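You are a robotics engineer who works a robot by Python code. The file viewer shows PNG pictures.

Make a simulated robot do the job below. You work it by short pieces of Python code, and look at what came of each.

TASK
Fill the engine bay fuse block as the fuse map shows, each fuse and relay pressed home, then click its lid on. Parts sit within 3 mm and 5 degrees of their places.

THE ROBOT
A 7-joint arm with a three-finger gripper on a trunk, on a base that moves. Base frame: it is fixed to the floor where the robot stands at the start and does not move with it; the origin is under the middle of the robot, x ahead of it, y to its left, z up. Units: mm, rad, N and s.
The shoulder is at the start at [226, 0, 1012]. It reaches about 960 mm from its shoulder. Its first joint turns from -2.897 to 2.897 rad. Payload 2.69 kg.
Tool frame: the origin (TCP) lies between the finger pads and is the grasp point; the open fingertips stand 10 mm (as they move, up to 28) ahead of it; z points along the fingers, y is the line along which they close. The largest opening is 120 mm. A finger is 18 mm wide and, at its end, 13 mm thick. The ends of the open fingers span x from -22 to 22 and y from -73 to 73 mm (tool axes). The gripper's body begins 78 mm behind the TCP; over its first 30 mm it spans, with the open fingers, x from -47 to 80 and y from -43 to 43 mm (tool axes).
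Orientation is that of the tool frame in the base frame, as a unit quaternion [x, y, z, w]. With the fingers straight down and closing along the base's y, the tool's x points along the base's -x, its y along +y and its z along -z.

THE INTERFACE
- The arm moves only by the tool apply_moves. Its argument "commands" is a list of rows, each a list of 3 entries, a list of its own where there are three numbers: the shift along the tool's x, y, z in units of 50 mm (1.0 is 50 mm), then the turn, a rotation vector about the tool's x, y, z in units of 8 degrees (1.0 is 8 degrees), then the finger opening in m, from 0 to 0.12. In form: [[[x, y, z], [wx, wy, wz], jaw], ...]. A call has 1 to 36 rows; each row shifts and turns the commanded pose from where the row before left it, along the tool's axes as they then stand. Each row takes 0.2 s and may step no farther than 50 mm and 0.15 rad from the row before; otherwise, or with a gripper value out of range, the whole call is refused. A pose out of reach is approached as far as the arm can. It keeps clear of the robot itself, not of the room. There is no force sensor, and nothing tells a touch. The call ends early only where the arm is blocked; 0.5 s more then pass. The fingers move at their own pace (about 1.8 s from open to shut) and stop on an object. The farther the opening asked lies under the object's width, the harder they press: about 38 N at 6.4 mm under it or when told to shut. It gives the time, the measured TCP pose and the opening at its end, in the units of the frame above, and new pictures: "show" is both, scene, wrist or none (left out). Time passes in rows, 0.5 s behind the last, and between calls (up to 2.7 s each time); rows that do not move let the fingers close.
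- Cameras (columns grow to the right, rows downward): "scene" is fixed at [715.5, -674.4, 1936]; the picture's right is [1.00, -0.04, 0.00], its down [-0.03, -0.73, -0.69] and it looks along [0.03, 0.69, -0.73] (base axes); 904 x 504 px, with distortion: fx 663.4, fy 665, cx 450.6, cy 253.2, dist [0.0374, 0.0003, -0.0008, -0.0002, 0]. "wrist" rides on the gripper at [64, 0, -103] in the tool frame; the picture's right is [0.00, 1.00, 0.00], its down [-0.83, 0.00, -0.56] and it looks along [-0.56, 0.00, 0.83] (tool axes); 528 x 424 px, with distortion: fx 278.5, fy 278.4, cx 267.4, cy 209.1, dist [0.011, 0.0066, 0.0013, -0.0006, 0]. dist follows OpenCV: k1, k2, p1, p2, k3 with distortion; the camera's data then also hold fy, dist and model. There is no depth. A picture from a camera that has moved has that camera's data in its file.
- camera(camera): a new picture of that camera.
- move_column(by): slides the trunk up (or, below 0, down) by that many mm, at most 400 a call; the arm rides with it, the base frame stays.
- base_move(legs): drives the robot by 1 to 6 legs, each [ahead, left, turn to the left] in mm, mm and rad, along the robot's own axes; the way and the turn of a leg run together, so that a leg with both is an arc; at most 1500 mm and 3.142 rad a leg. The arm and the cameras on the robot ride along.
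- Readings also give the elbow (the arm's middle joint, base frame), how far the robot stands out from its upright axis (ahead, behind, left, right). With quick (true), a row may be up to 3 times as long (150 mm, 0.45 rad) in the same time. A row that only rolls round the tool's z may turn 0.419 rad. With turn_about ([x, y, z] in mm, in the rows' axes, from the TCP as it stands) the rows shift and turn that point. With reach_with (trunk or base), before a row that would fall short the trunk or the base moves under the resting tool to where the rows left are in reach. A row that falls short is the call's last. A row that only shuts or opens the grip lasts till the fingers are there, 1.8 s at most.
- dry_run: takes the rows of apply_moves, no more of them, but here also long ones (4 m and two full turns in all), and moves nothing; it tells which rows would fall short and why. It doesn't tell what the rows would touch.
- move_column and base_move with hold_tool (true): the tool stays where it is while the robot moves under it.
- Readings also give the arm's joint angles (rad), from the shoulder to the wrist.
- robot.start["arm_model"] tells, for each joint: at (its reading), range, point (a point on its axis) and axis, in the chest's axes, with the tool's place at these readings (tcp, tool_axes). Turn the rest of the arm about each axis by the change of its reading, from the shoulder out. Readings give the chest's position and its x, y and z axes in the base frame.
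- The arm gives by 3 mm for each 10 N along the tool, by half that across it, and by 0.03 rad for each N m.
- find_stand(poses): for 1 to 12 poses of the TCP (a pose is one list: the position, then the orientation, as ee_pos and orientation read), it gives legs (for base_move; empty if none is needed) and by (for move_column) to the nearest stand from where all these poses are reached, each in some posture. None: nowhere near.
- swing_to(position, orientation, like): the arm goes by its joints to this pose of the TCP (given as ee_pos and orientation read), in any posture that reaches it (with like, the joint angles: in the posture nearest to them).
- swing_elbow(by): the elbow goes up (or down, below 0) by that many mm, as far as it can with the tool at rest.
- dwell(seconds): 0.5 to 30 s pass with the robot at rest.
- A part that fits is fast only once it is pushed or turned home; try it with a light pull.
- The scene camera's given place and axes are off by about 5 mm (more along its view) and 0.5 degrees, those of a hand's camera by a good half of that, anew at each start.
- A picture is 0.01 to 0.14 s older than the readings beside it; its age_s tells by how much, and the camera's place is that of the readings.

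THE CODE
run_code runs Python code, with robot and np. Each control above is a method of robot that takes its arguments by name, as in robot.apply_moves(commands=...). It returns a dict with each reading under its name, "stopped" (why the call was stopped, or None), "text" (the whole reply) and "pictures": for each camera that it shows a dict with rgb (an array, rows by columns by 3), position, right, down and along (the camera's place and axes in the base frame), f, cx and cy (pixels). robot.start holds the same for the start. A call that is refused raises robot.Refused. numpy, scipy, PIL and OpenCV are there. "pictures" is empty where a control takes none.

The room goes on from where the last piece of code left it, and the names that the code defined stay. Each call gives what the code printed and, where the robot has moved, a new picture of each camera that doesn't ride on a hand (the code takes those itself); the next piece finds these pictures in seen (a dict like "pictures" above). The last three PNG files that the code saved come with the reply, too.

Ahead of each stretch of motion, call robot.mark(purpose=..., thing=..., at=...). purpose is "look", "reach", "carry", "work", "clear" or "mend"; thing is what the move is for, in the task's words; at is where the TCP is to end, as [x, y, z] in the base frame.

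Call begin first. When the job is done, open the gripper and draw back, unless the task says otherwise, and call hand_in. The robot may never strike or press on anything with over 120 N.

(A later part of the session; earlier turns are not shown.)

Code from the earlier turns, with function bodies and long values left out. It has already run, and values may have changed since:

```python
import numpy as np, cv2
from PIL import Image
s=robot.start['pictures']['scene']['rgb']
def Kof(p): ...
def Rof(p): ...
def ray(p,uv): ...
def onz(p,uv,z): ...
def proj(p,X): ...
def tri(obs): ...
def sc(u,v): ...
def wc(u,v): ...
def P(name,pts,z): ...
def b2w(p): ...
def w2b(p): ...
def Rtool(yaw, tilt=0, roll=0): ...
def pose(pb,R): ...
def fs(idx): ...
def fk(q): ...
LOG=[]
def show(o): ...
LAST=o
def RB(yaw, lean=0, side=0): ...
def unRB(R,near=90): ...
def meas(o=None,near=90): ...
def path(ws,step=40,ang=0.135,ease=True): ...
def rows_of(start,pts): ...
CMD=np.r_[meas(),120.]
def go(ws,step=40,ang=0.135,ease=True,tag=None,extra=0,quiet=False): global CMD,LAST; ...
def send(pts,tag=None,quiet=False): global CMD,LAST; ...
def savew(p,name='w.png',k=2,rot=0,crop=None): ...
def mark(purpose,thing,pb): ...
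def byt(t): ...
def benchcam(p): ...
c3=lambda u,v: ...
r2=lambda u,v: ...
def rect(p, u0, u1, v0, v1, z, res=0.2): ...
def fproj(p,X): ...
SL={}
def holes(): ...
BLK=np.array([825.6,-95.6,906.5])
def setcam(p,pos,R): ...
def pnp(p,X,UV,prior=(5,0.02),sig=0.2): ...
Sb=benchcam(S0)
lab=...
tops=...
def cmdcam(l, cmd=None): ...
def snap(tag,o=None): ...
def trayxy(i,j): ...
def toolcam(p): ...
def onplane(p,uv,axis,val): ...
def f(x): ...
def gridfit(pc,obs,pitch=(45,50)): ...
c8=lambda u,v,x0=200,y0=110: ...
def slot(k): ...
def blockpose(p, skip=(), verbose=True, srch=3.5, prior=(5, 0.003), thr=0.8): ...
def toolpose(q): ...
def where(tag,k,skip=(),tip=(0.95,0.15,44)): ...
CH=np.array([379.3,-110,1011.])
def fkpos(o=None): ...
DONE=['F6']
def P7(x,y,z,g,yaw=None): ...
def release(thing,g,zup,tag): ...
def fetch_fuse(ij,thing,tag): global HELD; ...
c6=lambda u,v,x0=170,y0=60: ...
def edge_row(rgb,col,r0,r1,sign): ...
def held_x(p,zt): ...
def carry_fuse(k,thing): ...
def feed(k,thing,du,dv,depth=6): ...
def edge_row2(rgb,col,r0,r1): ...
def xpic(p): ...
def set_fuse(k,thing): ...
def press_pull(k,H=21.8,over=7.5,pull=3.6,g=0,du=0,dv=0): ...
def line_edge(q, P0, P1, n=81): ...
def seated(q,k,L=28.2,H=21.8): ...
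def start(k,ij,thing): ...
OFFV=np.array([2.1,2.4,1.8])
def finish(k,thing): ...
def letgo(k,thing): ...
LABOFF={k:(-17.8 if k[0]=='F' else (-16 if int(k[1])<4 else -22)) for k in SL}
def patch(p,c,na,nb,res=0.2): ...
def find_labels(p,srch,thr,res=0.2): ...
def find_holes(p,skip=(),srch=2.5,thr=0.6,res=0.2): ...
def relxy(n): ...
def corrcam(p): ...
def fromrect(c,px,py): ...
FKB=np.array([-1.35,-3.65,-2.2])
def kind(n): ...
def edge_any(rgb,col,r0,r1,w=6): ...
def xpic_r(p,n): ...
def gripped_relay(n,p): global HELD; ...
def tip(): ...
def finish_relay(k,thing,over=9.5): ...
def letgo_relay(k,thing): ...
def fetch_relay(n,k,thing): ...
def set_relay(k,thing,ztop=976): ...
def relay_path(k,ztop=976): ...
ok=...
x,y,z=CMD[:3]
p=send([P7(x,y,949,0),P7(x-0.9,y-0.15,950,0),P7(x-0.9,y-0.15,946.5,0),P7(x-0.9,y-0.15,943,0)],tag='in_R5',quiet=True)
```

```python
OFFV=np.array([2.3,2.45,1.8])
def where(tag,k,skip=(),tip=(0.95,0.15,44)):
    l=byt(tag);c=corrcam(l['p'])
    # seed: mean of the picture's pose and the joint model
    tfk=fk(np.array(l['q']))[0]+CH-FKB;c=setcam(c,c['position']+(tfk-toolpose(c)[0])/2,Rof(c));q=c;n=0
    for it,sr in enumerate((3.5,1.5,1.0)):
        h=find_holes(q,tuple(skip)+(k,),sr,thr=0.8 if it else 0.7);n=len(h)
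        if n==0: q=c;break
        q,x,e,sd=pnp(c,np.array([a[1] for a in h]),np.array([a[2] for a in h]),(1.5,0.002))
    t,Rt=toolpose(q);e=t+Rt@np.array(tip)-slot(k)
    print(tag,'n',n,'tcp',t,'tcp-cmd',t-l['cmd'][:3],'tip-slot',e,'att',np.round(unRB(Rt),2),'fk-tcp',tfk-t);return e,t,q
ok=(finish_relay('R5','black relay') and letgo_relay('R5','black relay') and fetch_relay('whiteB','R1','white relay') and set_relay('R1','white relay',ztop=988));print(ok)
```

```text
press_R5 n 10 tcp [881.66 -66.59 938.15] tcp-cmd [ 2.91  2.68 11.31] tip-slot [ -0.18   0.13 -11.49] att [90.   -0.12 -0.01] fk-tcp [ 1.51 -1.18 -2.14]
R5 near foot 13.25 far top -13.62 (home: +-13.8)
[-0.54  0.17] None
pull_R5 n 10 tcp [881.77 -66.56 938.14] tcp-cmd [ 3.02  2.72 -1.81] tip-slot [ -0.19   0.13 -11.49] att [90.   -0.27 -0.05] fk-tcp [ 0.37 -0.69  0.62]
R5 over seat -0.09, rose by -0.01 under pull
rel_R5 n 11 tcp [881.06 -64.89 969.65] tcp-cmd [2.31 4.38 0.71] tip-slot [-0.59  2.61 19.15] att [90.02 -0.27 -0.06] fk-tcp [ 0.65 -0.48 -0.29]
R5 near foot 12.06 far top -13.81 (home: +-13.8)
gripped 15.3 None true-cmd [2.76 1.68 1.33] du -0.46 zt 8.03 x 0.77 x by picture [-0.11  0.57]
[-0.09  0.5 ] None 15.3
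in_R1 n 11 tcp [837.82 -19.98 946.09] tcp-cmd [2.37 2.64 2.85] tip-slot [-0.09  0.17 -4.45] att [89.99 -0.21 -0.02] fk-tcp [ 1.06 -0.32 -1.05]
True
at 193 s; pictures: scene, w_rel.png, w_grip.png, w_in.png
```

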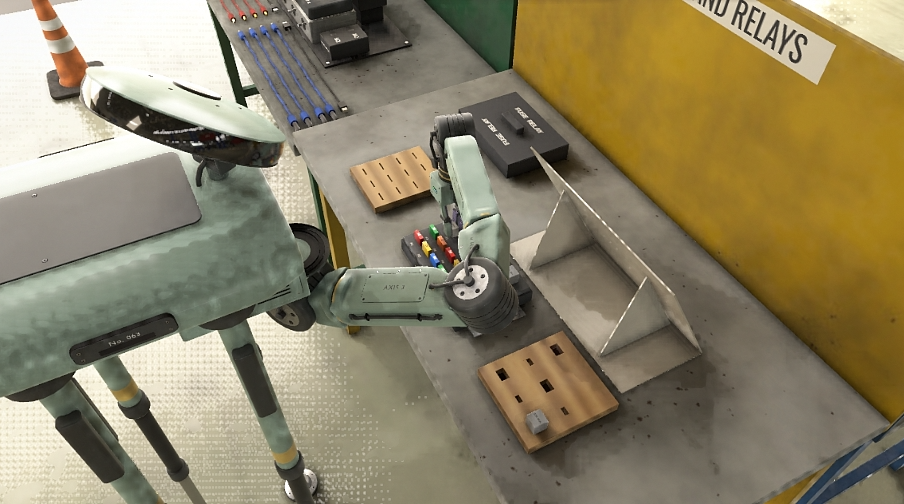

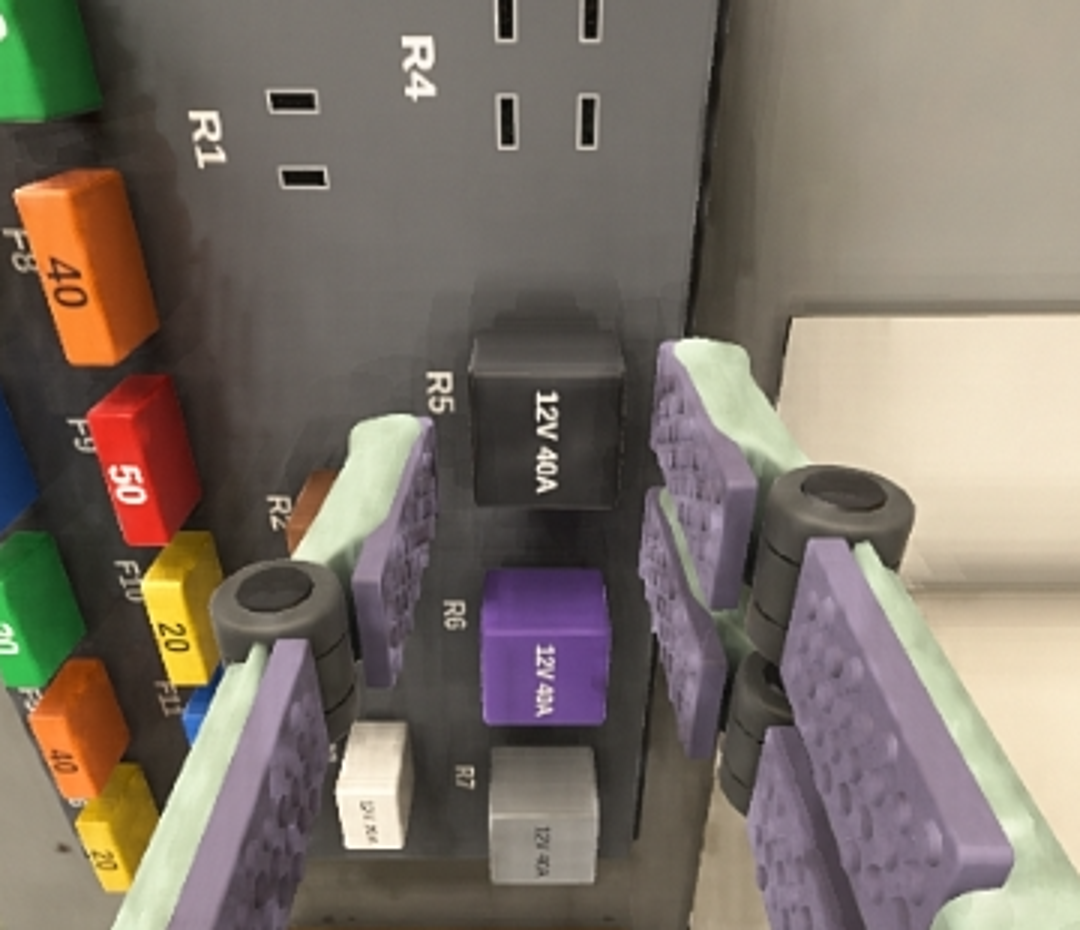

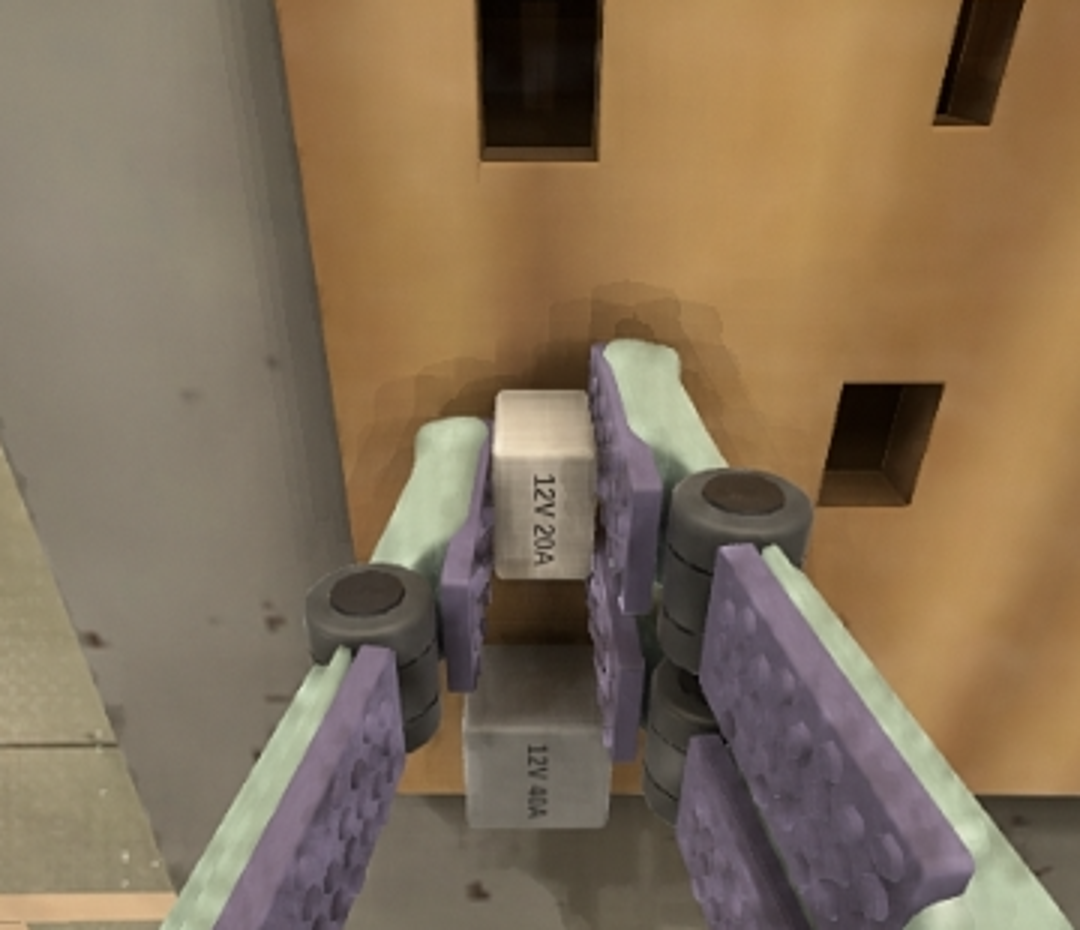

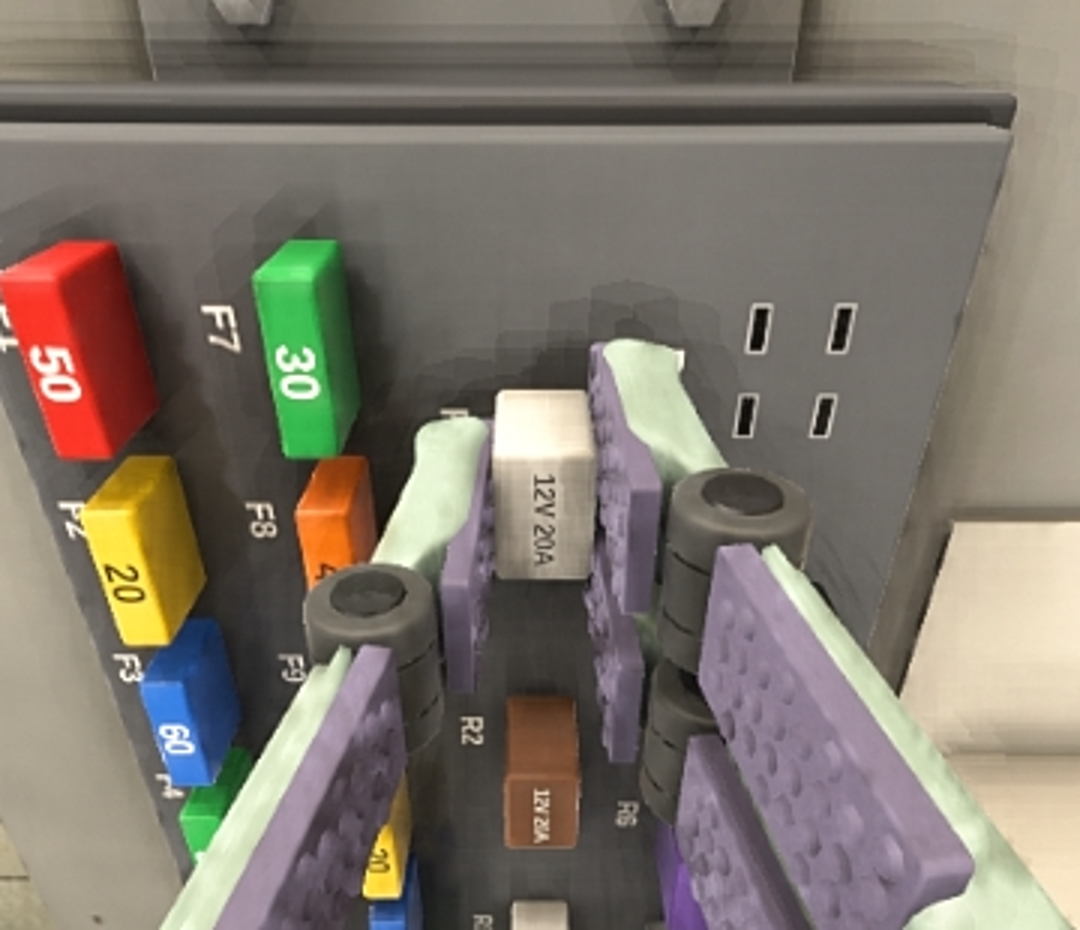

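```python
ok=(finish_relay('R1','white relay') and letgo_relay('R1','white relay') and fetch_relay('greyB','R4','grey relay') and set_relay('R4','grey relay',ztop=988));print(ok)
```

```text
press_R1 n 11 tcp [837.87 -19.95 938.76] tcp-cmd [ 2.42  2.67 11.02] tip-slot [  0.15   0.22 -11.78] att [90.03  0.04 -0.  ] fk-tcp [ 1.62 -0.26 -1.05]
R1 near foot 11.04 far top -10.91 (home: +-11.3)
[-0.11  0.49] None
pull_R1 n 11 tcp [838.14 -19.93 938.8 ] tcp-cmd [ 2.69  2.69 -1.75] tip-slot [  0.14   0.18 -11.73] att [90.02 -0.33 -0.08] fk-tcp [ 0.46 -0.46  1.08]
R1 over seat -0.38, rose by 0.05 under pull
rel_R1 n 14 tcp [838.13 -20.07 970.58] tcp-cmd [2.68 2.55 1.02] tip-slot [ 0.55  0.41 20.08] att [90.04 -0.17 -0.09] fk-tcp [ 0.5  -0.11 -0.06]
R1 near foot 11.10 far top -11.23 (home: +-11.3)
gripped 27.9 None true-cmd [2.53 3.35 0.17] du -0.23 zt 6.87 x -0.90 x by picture [-0.92 -0.51]
[-1.01 -0.66] None 27.9
in_R4 n 4 tcp [882.04  -7.97 945.08] tcp-cmd [2.59 2.18 3.01] tip-slot [-0.06 -0.28 -4.29] att [89.98 -0.47 -0.01] fk-tcp [ 0.79 -0.44  1.12]
True
at 204 s; pictures: scene, w_rel.png, w_grip.png, w_in.png
```

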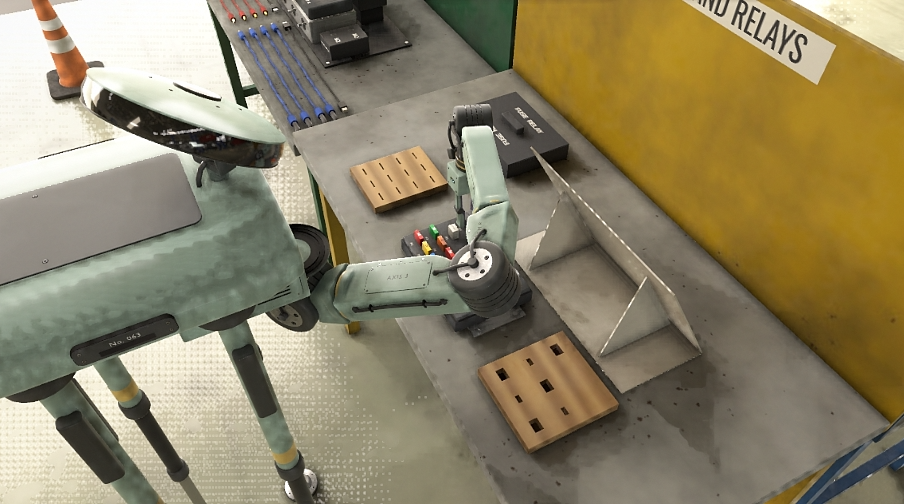

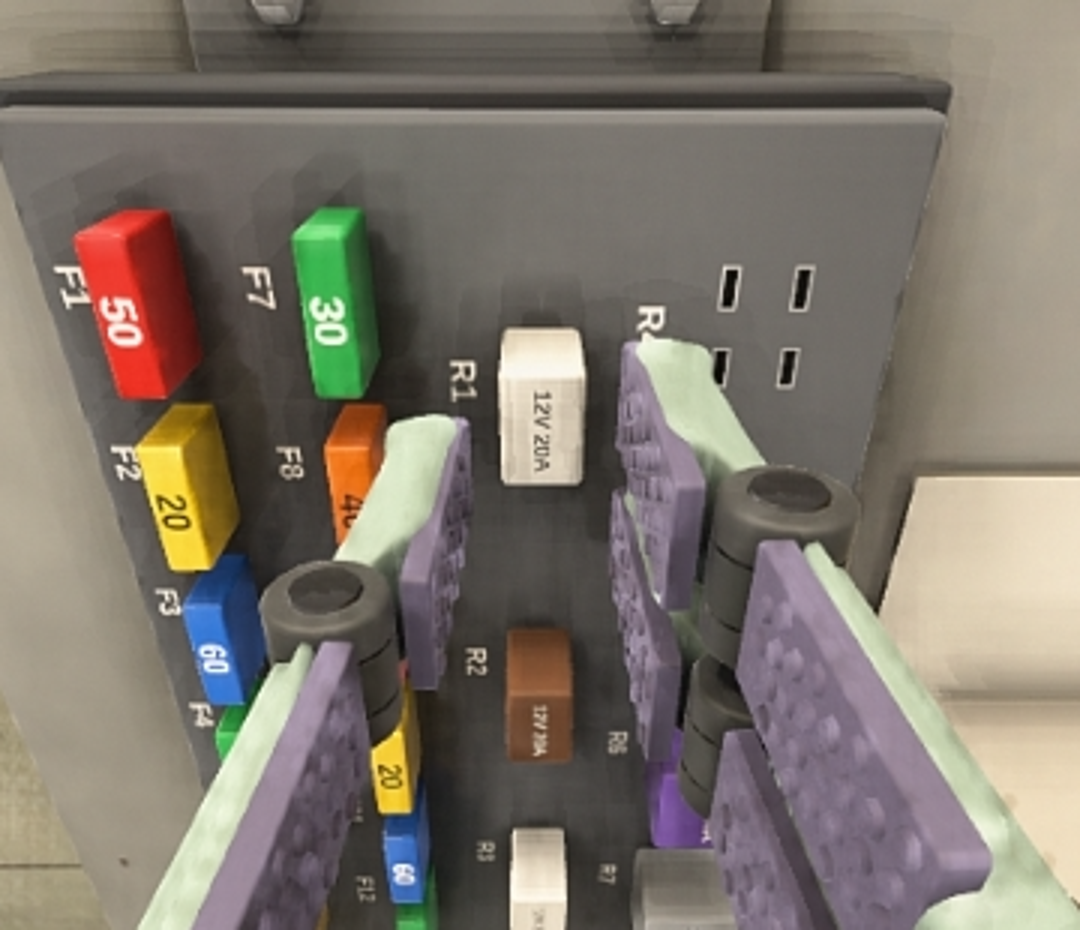

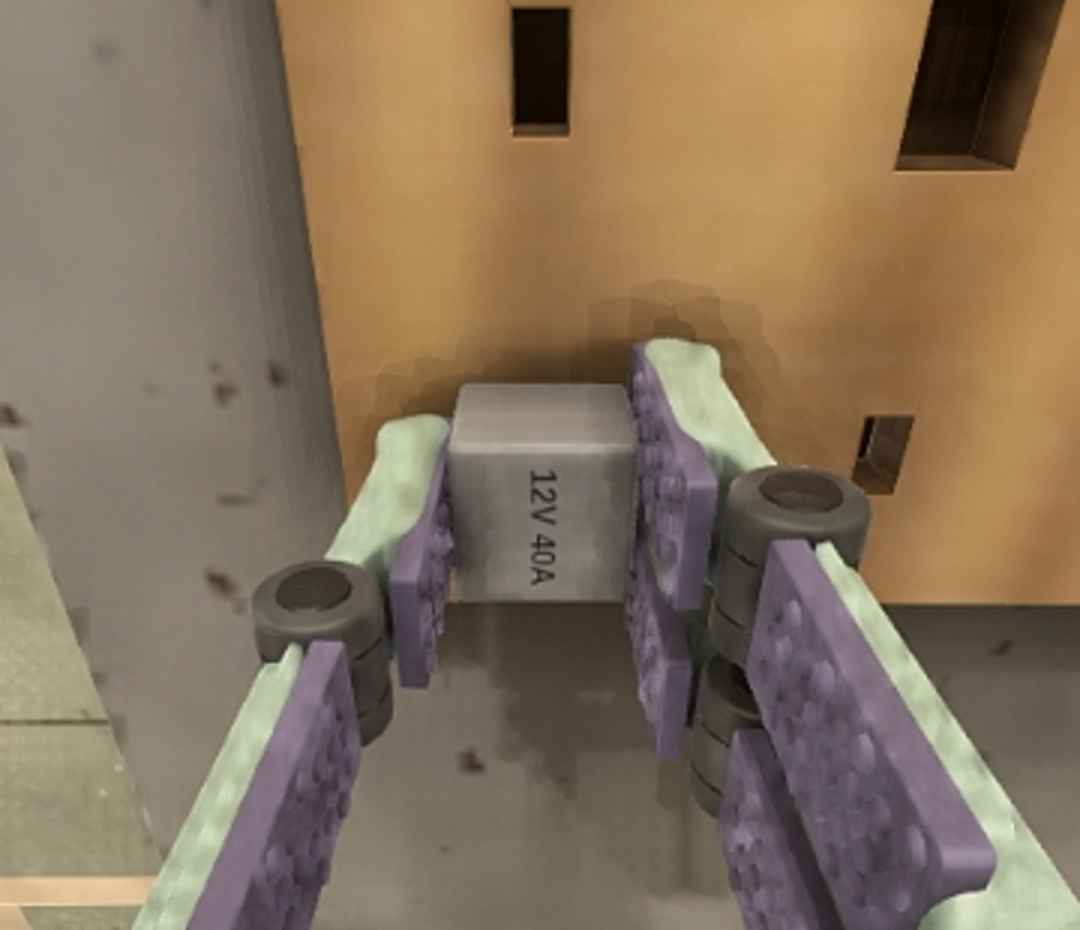

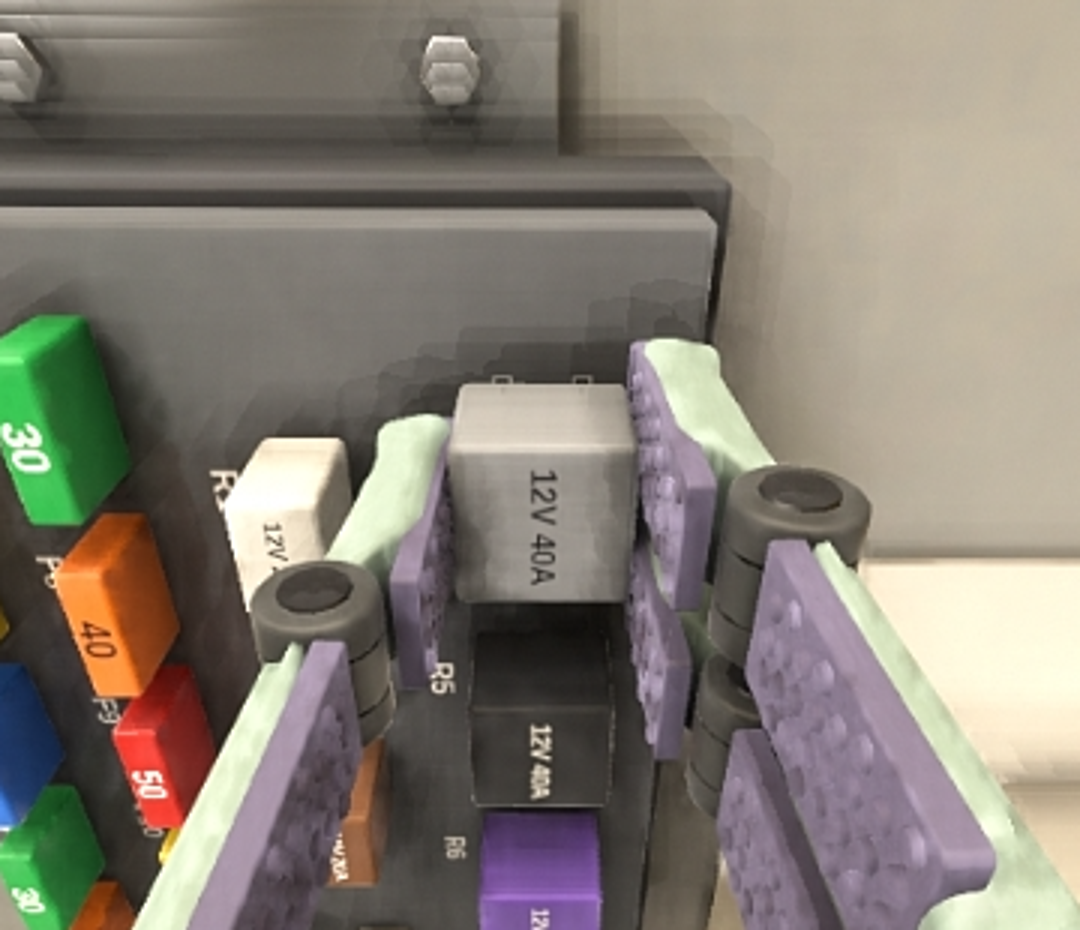

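```python
ok=finish_relay('R4','grey relay');print(ok)
a=byt('press_R4')['p']['rgb'].astype(float);b=byt('pull_R4')['p']['rgb'].astype(float)
print('picture shift press->pull',cv2.phaseCorrelate(a[20:130,100:340].mean(2),b[20:130,100:340].mean(2)))
if ok: letgo_relay('R4','grey relay');savew(LOG[-1]['p'],'w_rel.png',k=3)
```

```text
press_R4 n 3 tcp [881.8   -7.96 937.53] tcp-cmd [ 2.35  2.19 10.96] tip-slot [  0.01  -0.32 -11.84] att [89.87 -0.05 -0.08] fk-tcp [ 1.52 -0.18  0.56]
R4 near foot 13.50 far top -13.56 (home: +-13.8)
[-1.   -0.67] None
pull_R4 n 3 tcp [881.95  -7.71 937.8 ] tcp-cmd [ 2.5   2.44 -1.54] tip-slot [ -0.05  -0.07 -11.57] att [89.95 -0.34 -0.08] fk-tcp [ 0.18 -0.4   2.15]
R4 over seat -0.44, rose by 0.26 under pull
True
picture shift press->pull ((0.06256407971113731, 0.02509103999393858), 0.9166535707990237)
rel_R4 n 4 tcp [881.62  -7.54 969.86] tcp-cmd [2.17 2.61 1.53] tip-slot [ 0.11  1.83 19.36] att [89.98 -0.08 -0.23] fk-tcp [ 0.42 -0.07  2.03]
R4 near foot 13.62 far top -13.44 (home: +-13.8)
at 207 s; pictures: scene, w1.png, w_rel.png
```

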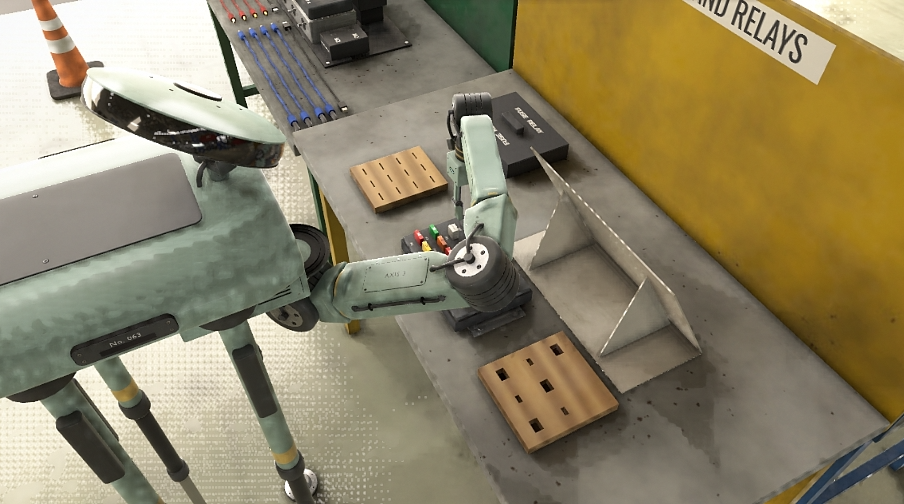

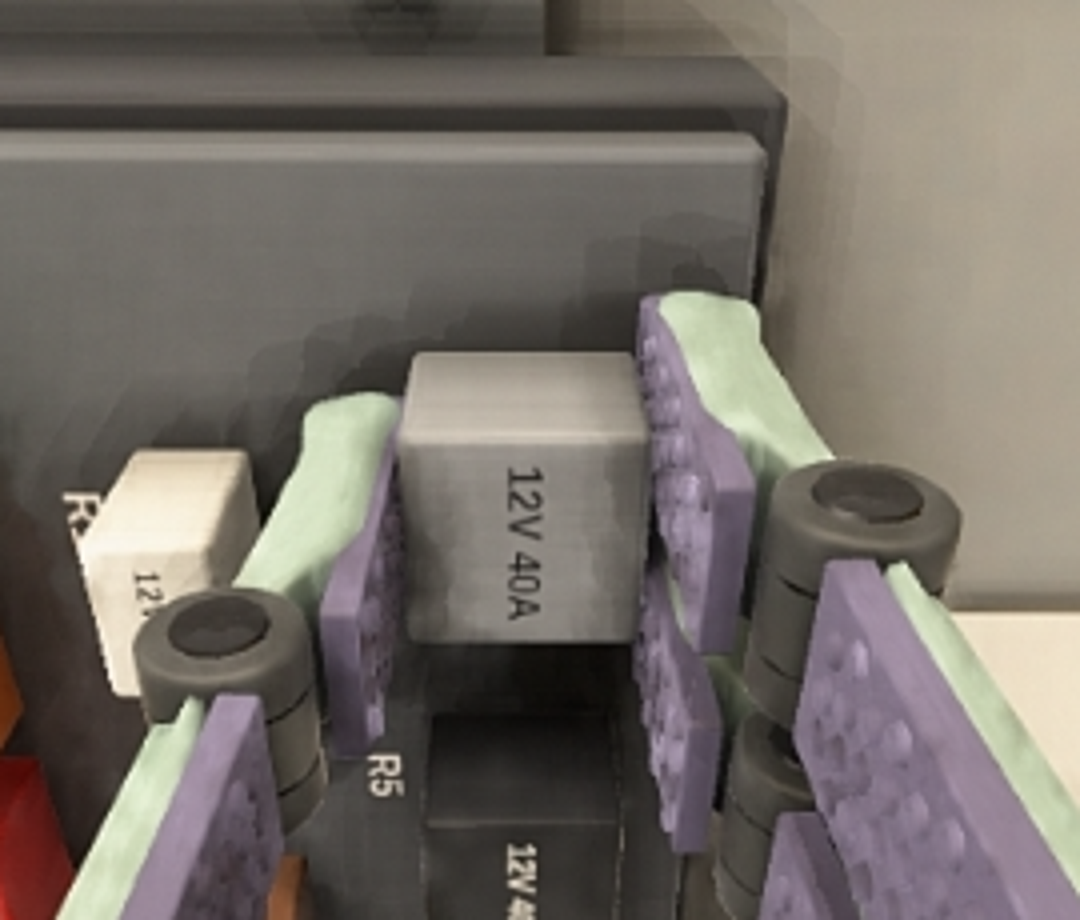

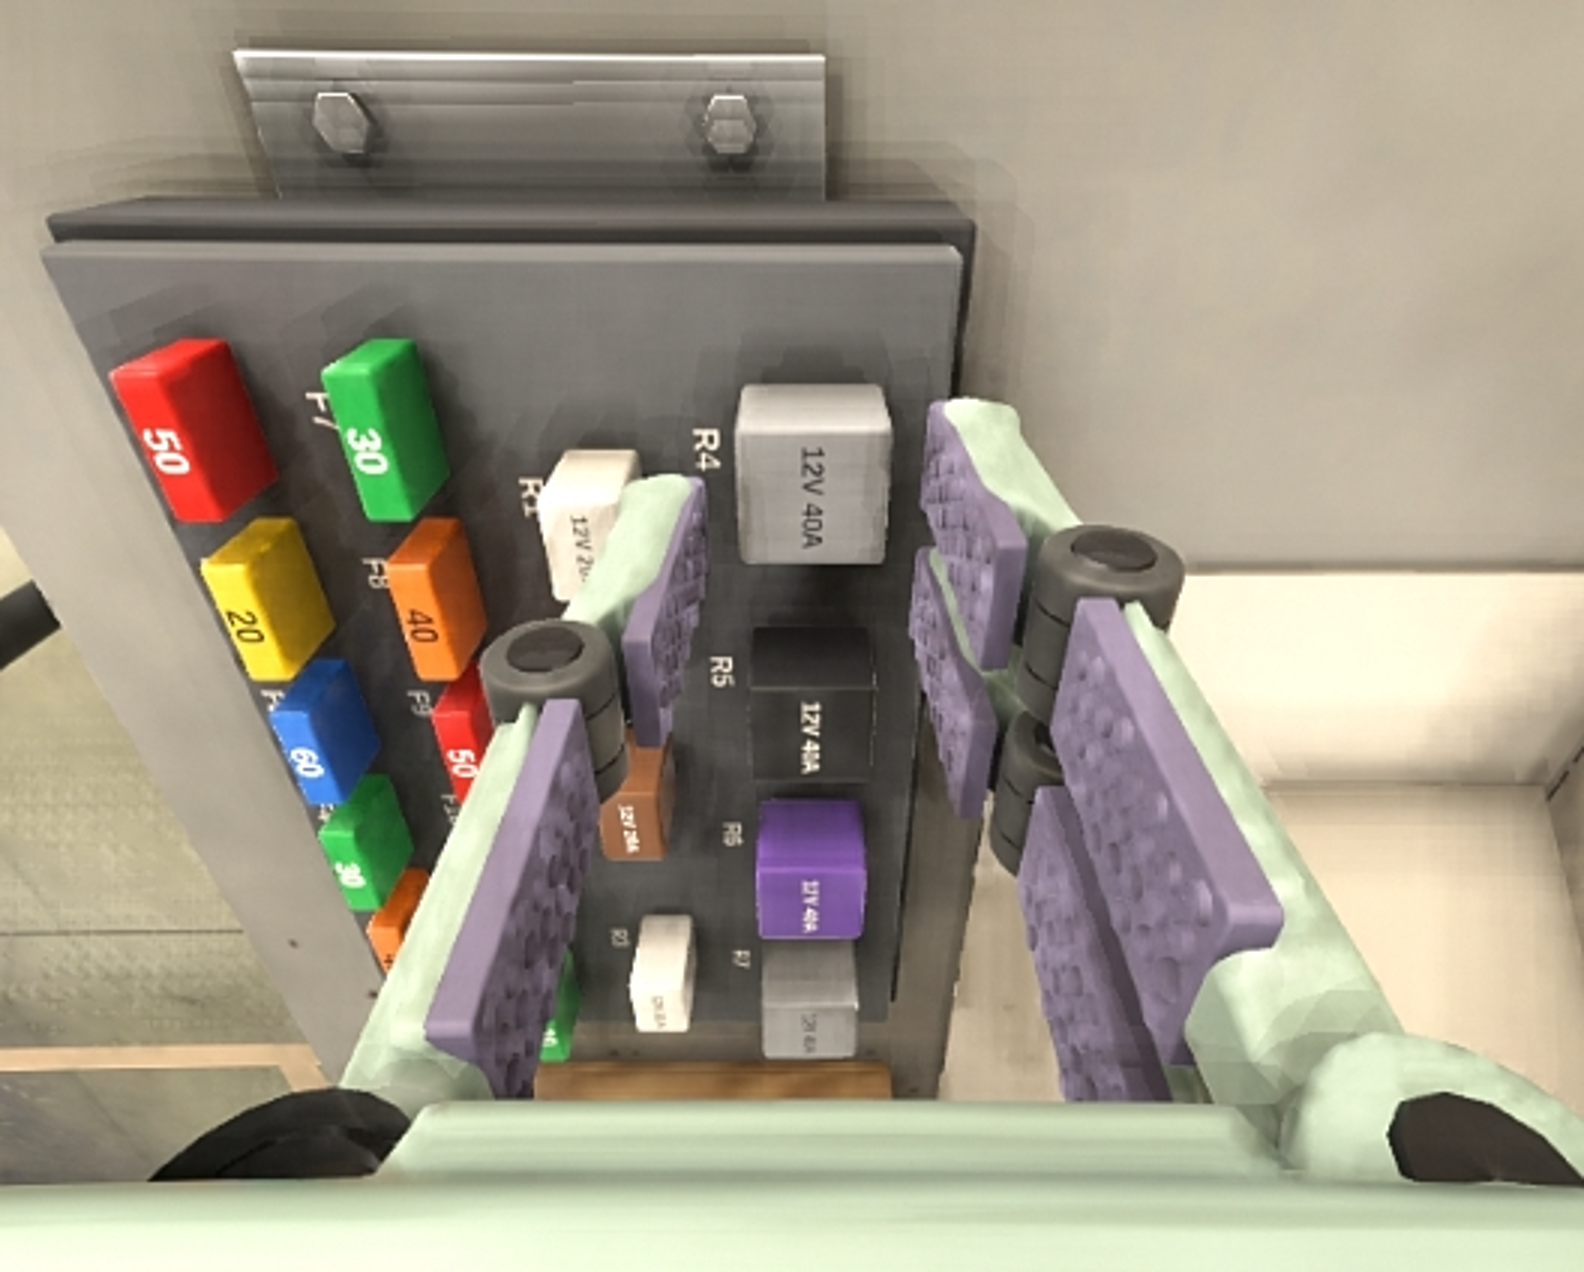

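```python
qs={}
for t_,k in(('rel_R1','R1'),('rel_R5','R5'),('rel_R4','R4'),('rel_F7','F7'),('rel_F1','F1')):
    sk=DONE[:DONE.index(k)+1];qs[t_]=where(t_,k,skip=sk)[2]
def topz(q,k):
    L,H=(28.0,21.8) if k[0]=='F' else ((22.4,24.3) if int(k[1])<4 else (27.3,24.3))
    s=slot(k);b=line_edge(q,s+(0,-L/2,H-3),s+(0,-L/2,H+3))-s;return b[2]-H
for t_,ks in(('rel_R5',['R5','R6','R7','R3','F9','F10','F5','F6']),('rel_R4',['R4','R6','R7','R2','R3','F1','F7','F2','F8','F3','F4']),('rel_R1',['R1','R2','F1','F7','F2','F3','F10','F11']),('rel_F7',['F7','F8','F9','F10','F1'])):
    print(t_,{k:round(float(topz(qs[t_],k)),1) for k in ks})
qb=blockpose(benchcam(byt('block1')['p']))[0]
Image.fromarray(rect(qb,825.6-100,825.6+100,-95.6-140,-95.6+140,906.5,0.2)).save('r1.png')
savew(byt('rel_F7')['p'],'w1.png',k=4,crop=(120,40,520,160))
savew(byt('tray1')['p'],'w2.png',k=9,crop=(185,280,345,370))
```

```text
rel_R1 n 14 tcp [838.13 -20.07 970.58] tcp-cmd [2.68 2.55 1.02] tip-slot [ 0.55  0.41 20.08] att [90.04 -0.17 -0.09] fk-tcp [ 0.5  -0.11 -0.06]
rel_R5 n 11 tcp [881.06 -64.89 969.65] tcp-cmd [2.31 4.38 0.71] tip-slot [-0.59  2.61 19.15] att [90.02 -0.27 -0.06] fk-tcp [ 0.65 -0.48 -0.29]
rel_R4 n 4 tcp [881.62  -7.54 969.86] tcp-cmd [2.17 2.61 1.53] tip-slot [ 0.11  1.83 19.36] att [89.98 -0.08 -0.23] fk-tcp [ 0.42 -0.07  2.03]
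rel_F7 n 18 tcp [801.84   1.2  967.62] tcp-cmd [3.14 1.66 1.81] tip-slot [ 1.16  2.6  17.12] att [90.13 -0.29 -0.21] fk-tcp [ 0.82 -0.19  2.2 ]
rel_F1 n 20 tcp [764.89   1.01 967.16] tcp-cmd [2.19 2.29 1.49] tip-slot [ 0.47  2.29 16.66] att [90.17  0.05 -0.35] fk-tcp [ 0.93 -0.06  1.92]
rel_R5 {'R5': 0.7, 'R6': -0.1, 'R7': 0.7, 'R3': -0.2, 'F9': 0.2, 'F10': -0.8, 'F5': 2.0, 'F6': -0.6}
rel_R4 {'R4': -0.1, 'R6': 0.1, 'R7': 0.7, 'R2': -3.0, 'R3': -0.0, 'F1': -0.2, 'F7': -0.4, 'F2': -0.2, 'F8': -0.1, 'F3': 0.3, 'F4': 0.9}
rel_R1 {'R1': 0.4, 'R2': -2.4, 'F1': -0.0, 'F7': -0.3, 'F2': -0.5, 'F3': -0.5, 'F10': -0.7, 'F11': -0.6}
rel_F7 {'F7': -0.5, 'F8': -0.6, 'F9': -0.5, 'F10': -0.9, 'F1': 1.0}
 block fit n 65 rms 0.09 dpos [0.02 0.17 0.06] drot deg [-0.05  0.04  0.01] sd [0.3  0.19 0.19] [0.05 0.07 0.02]
at 207 s; pictures: r1.png, w1.png, w2.png
```

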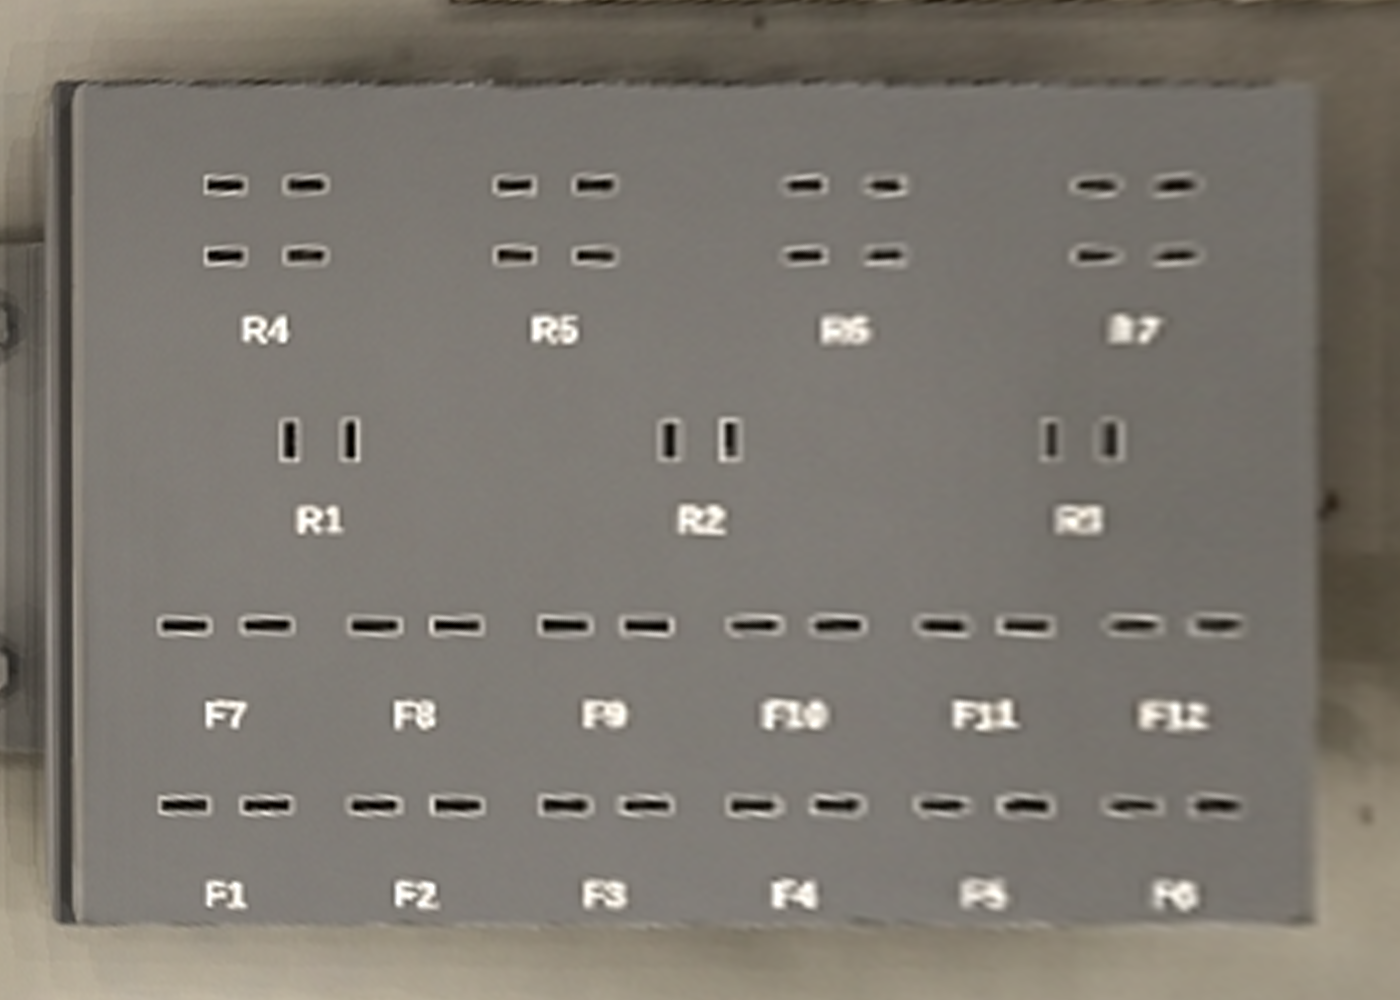

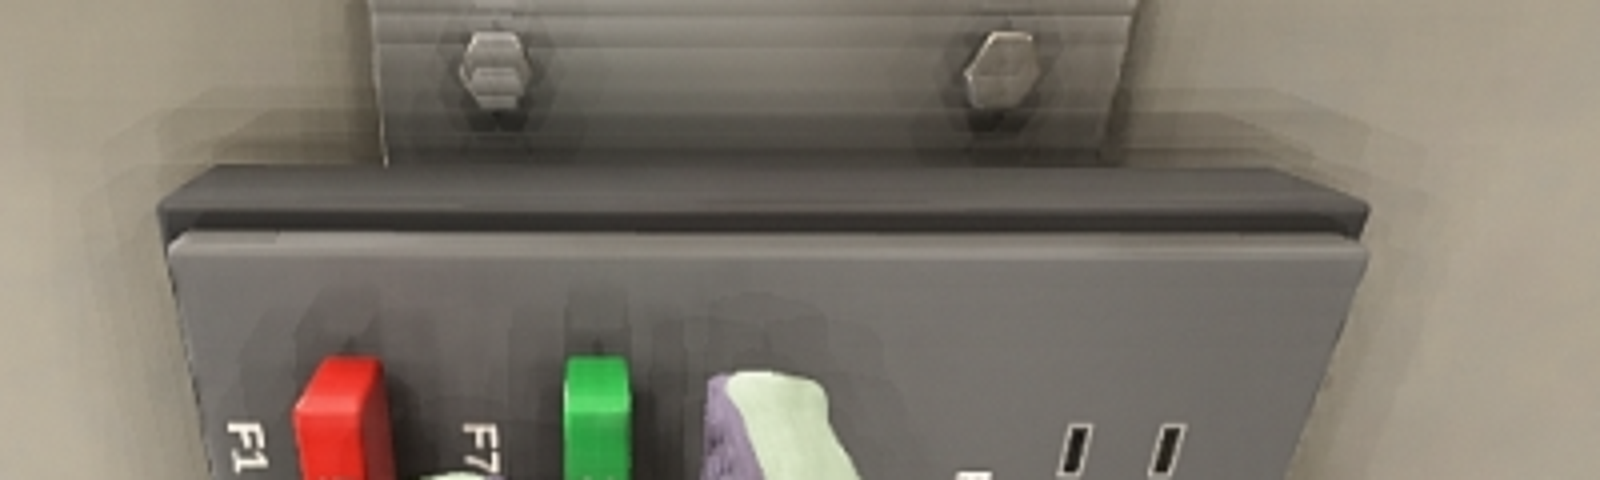

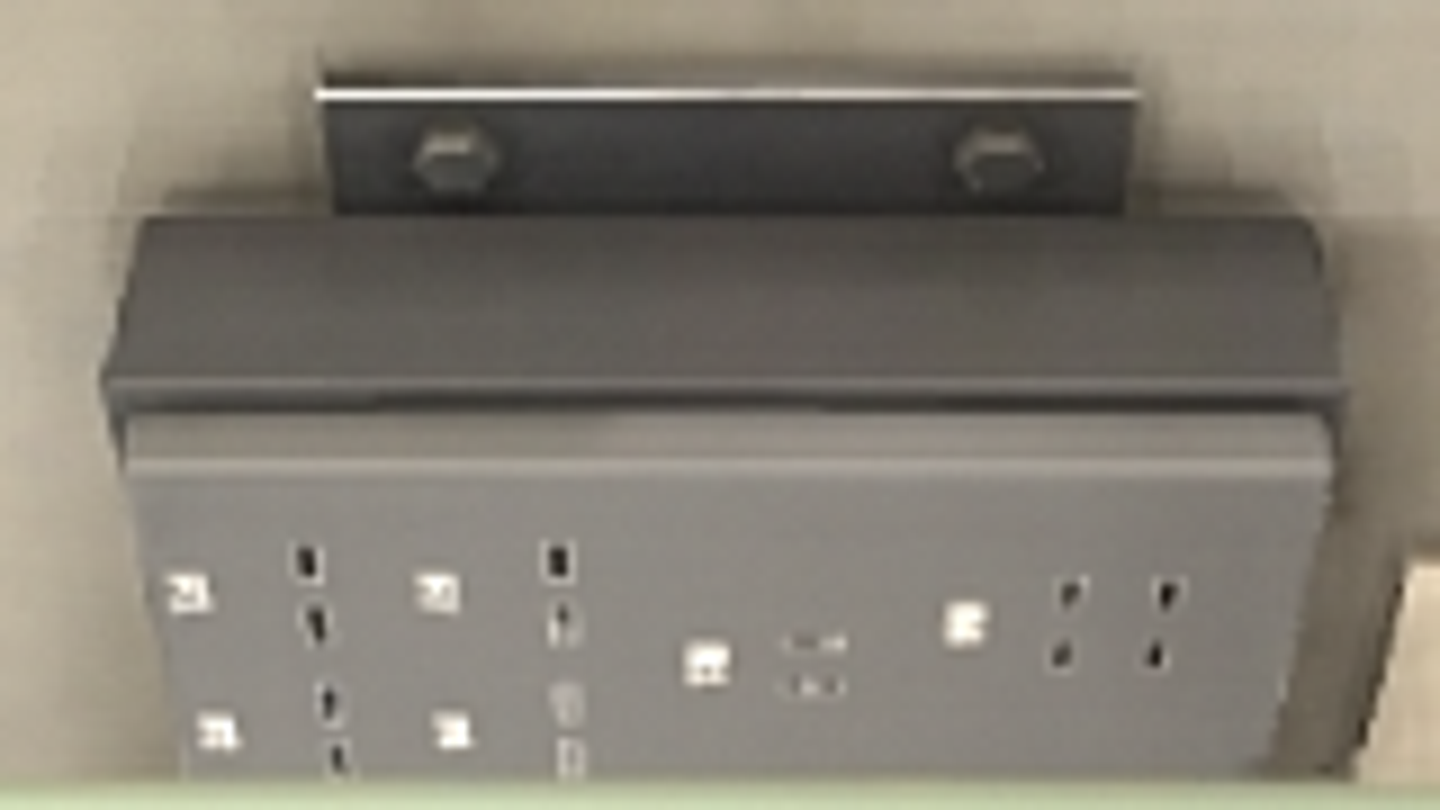

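```python
def overlay(q,crop,k=4):
    im=np.array(Image.fromarray(q['rgb'][crop[1]:crop[3],crop[0]:crop[2]]).resize(((crop[2]-crop[0])*k,(crop[3]-crop[1])*k),Image.BICUBIC))
    for n in SL:
        W_,L,H=(9,28.0,21.8) if n[0]=='F' else ((15.2,22.4,24.3) if int(n[1])<4 else (27.4,27.3,24.3))
        X=slot(n)+np.array([(-W_/2,L/2,H),(W_/2,L/2,H),(W_/2,-L/2,H),(-W_/2,-L/2,H)])
        w=(fproj(q,X)-crop[:2]+.5)*k-.5
        cv2.polylines(im,[np.round(w*16).astype(np.int32)],True,(0,255,255),1,cv2.LINE_AA,4)
    return im
Image.fromarray(np.hstack([overlay(qs['rel_R5'],(70,100,320,330),3),overlay(qs['rel_R4'],(70,130,320,360),3)])).save('o1.png')
c4=lambda u,v:(120+(u+.5)/4-.5,40+(v+.5)/4-.5);c9=lambda u,v:(185+(u+.5)/9-.5,280+(v+.5)/9-.5)
q7=qs['rel_F7'];qt=blockpose(corrcam(byt('tray1')['p']),prior=(2,0.002))[0]
print('plate top corners',onz(q7,[c4(169,252),c4(1368,256)],906.5)-BLK)
for nm,a,b in[('plate top L',(169,252),(124,466)),('plate top R',(1368,256),(1334,468)),('plate foot L',(187,232),(128,412)),('plate foot R',(1345,236),(1322,415)),('ledge L',(158,208),(101,378)),('ledge R',(1370,209),(1347,385)),('base foot L',(215,166),(145,218)),('base foot R',(1275,169),(1310,220))]:
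    X,e=tri([(q7,c4(*a)),(qt,c9(*b))]);print(nm,X-BLK,e)
# scene camera refit with the trays, then the lid
Xs=[BLK+(SL[k][0]+LABOFF[k],SL[k][1],0) for k in lab];Us=[sc(*v) for v in lab.values()]
for (i,j),v in tops.items(): Xs.append((825.1+45*(i-1.5),245.5+50*(1-j),903.4));Us.append(sc(*v[1]))
for n,v in {'black':(641,1038),'brown':(736,995),'purple':(830,950),'whiteB':(697,1124),'greyA':(797,1077),'greyB':(760,1215),'whiteA':(862,1167)}.items(): Xs.append(np.r_[relxy(n),906]);Us.append(sc(*v))
Sc,x,e,sd=pnp(Sb,np.array(Xs,float),np.array(Us),prior=(6,0.01),sig=0.4);print(x,np.abs(e).max())
print('lid foot',onz(Sc,[sc(655,377),sc(866,305),sc(486,180)],863))
for z in(903,906,909): print(z,onz(Sc,[sc(657,335),sc(871,259),sc(686,76),sc(485,137)],z).ravel())
Image.fromarray(s[85:185,450:575]).resize((1250,1000),Image.BICUBIC).save('s.png')
```

```text
block fit n 8 rms 0.07 dpos [-0.81 -0.06 -0.28] drot deg [-0.01  0.15  0.05] sd [0.95 0.71 0.75] [0.1  0.11 0.11]
plate top corners [[-84.82 123.85   0.  ]
 [ 82.39 123.7    0.  ]]
plate top L [-85.09 123.47  -1.69] [array([ 0.6, -0. ]), array([-0.3,  0.1])]
plate top R [ 83.98 123.16  -2.1 ] [array([0.3, 0.1]), array([-0.1, -0.1])]
plate foot L [-85.39 124.46  -9.5 ] [array([-0.5,  0. ]), array([ 0.2, -0.1])]
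plate foot R [ 83.82 124.4   -9.16] [array([-0.3, -0.1]), array([0.1, 0.1])]
ledge L [-89.92 127.04 -13.05] [array([-0.,  0.]), array([ 0., -0.])]
ledge R [ 87.51 127.57 -11.72] [array([-0.5, -0.1]), array([0.2, 0.1])]
base foot L [-88.62 128.54 -38.9 ] [array([-0.1, -0. ]), array([ 0.1, -0. ])]
base foot R [ 87.15 128.48 -38.81] [array([-0.3, -0.1]), array([0.1, 0.1])]
[-2.04  2.98  0.84 -0.01 -0.   -0.  ] 0.6014804852803763
lid foot [[1069.34  134.17  863.  ]
 [1247.1   132.66  863.  ]
 [1071.58  392.93  863.  ]]
903 [1066.87  132.71  903.   1246.62  135.3   903.   1248.11  392.74  903.   1069.9   392.69  903.  ]
906 [1064.82  129.68  906.   1244.06  132.26  906.   1245.54  388.96  906.   1067.85  388.91  906.  ]
909 [1062.77  126.66  909.   1241.49  129.23  909.   1242.97  385.18  909.   1065.79  385.13  909.  ]
at 207 s; pictures: o1.png, s.png
```

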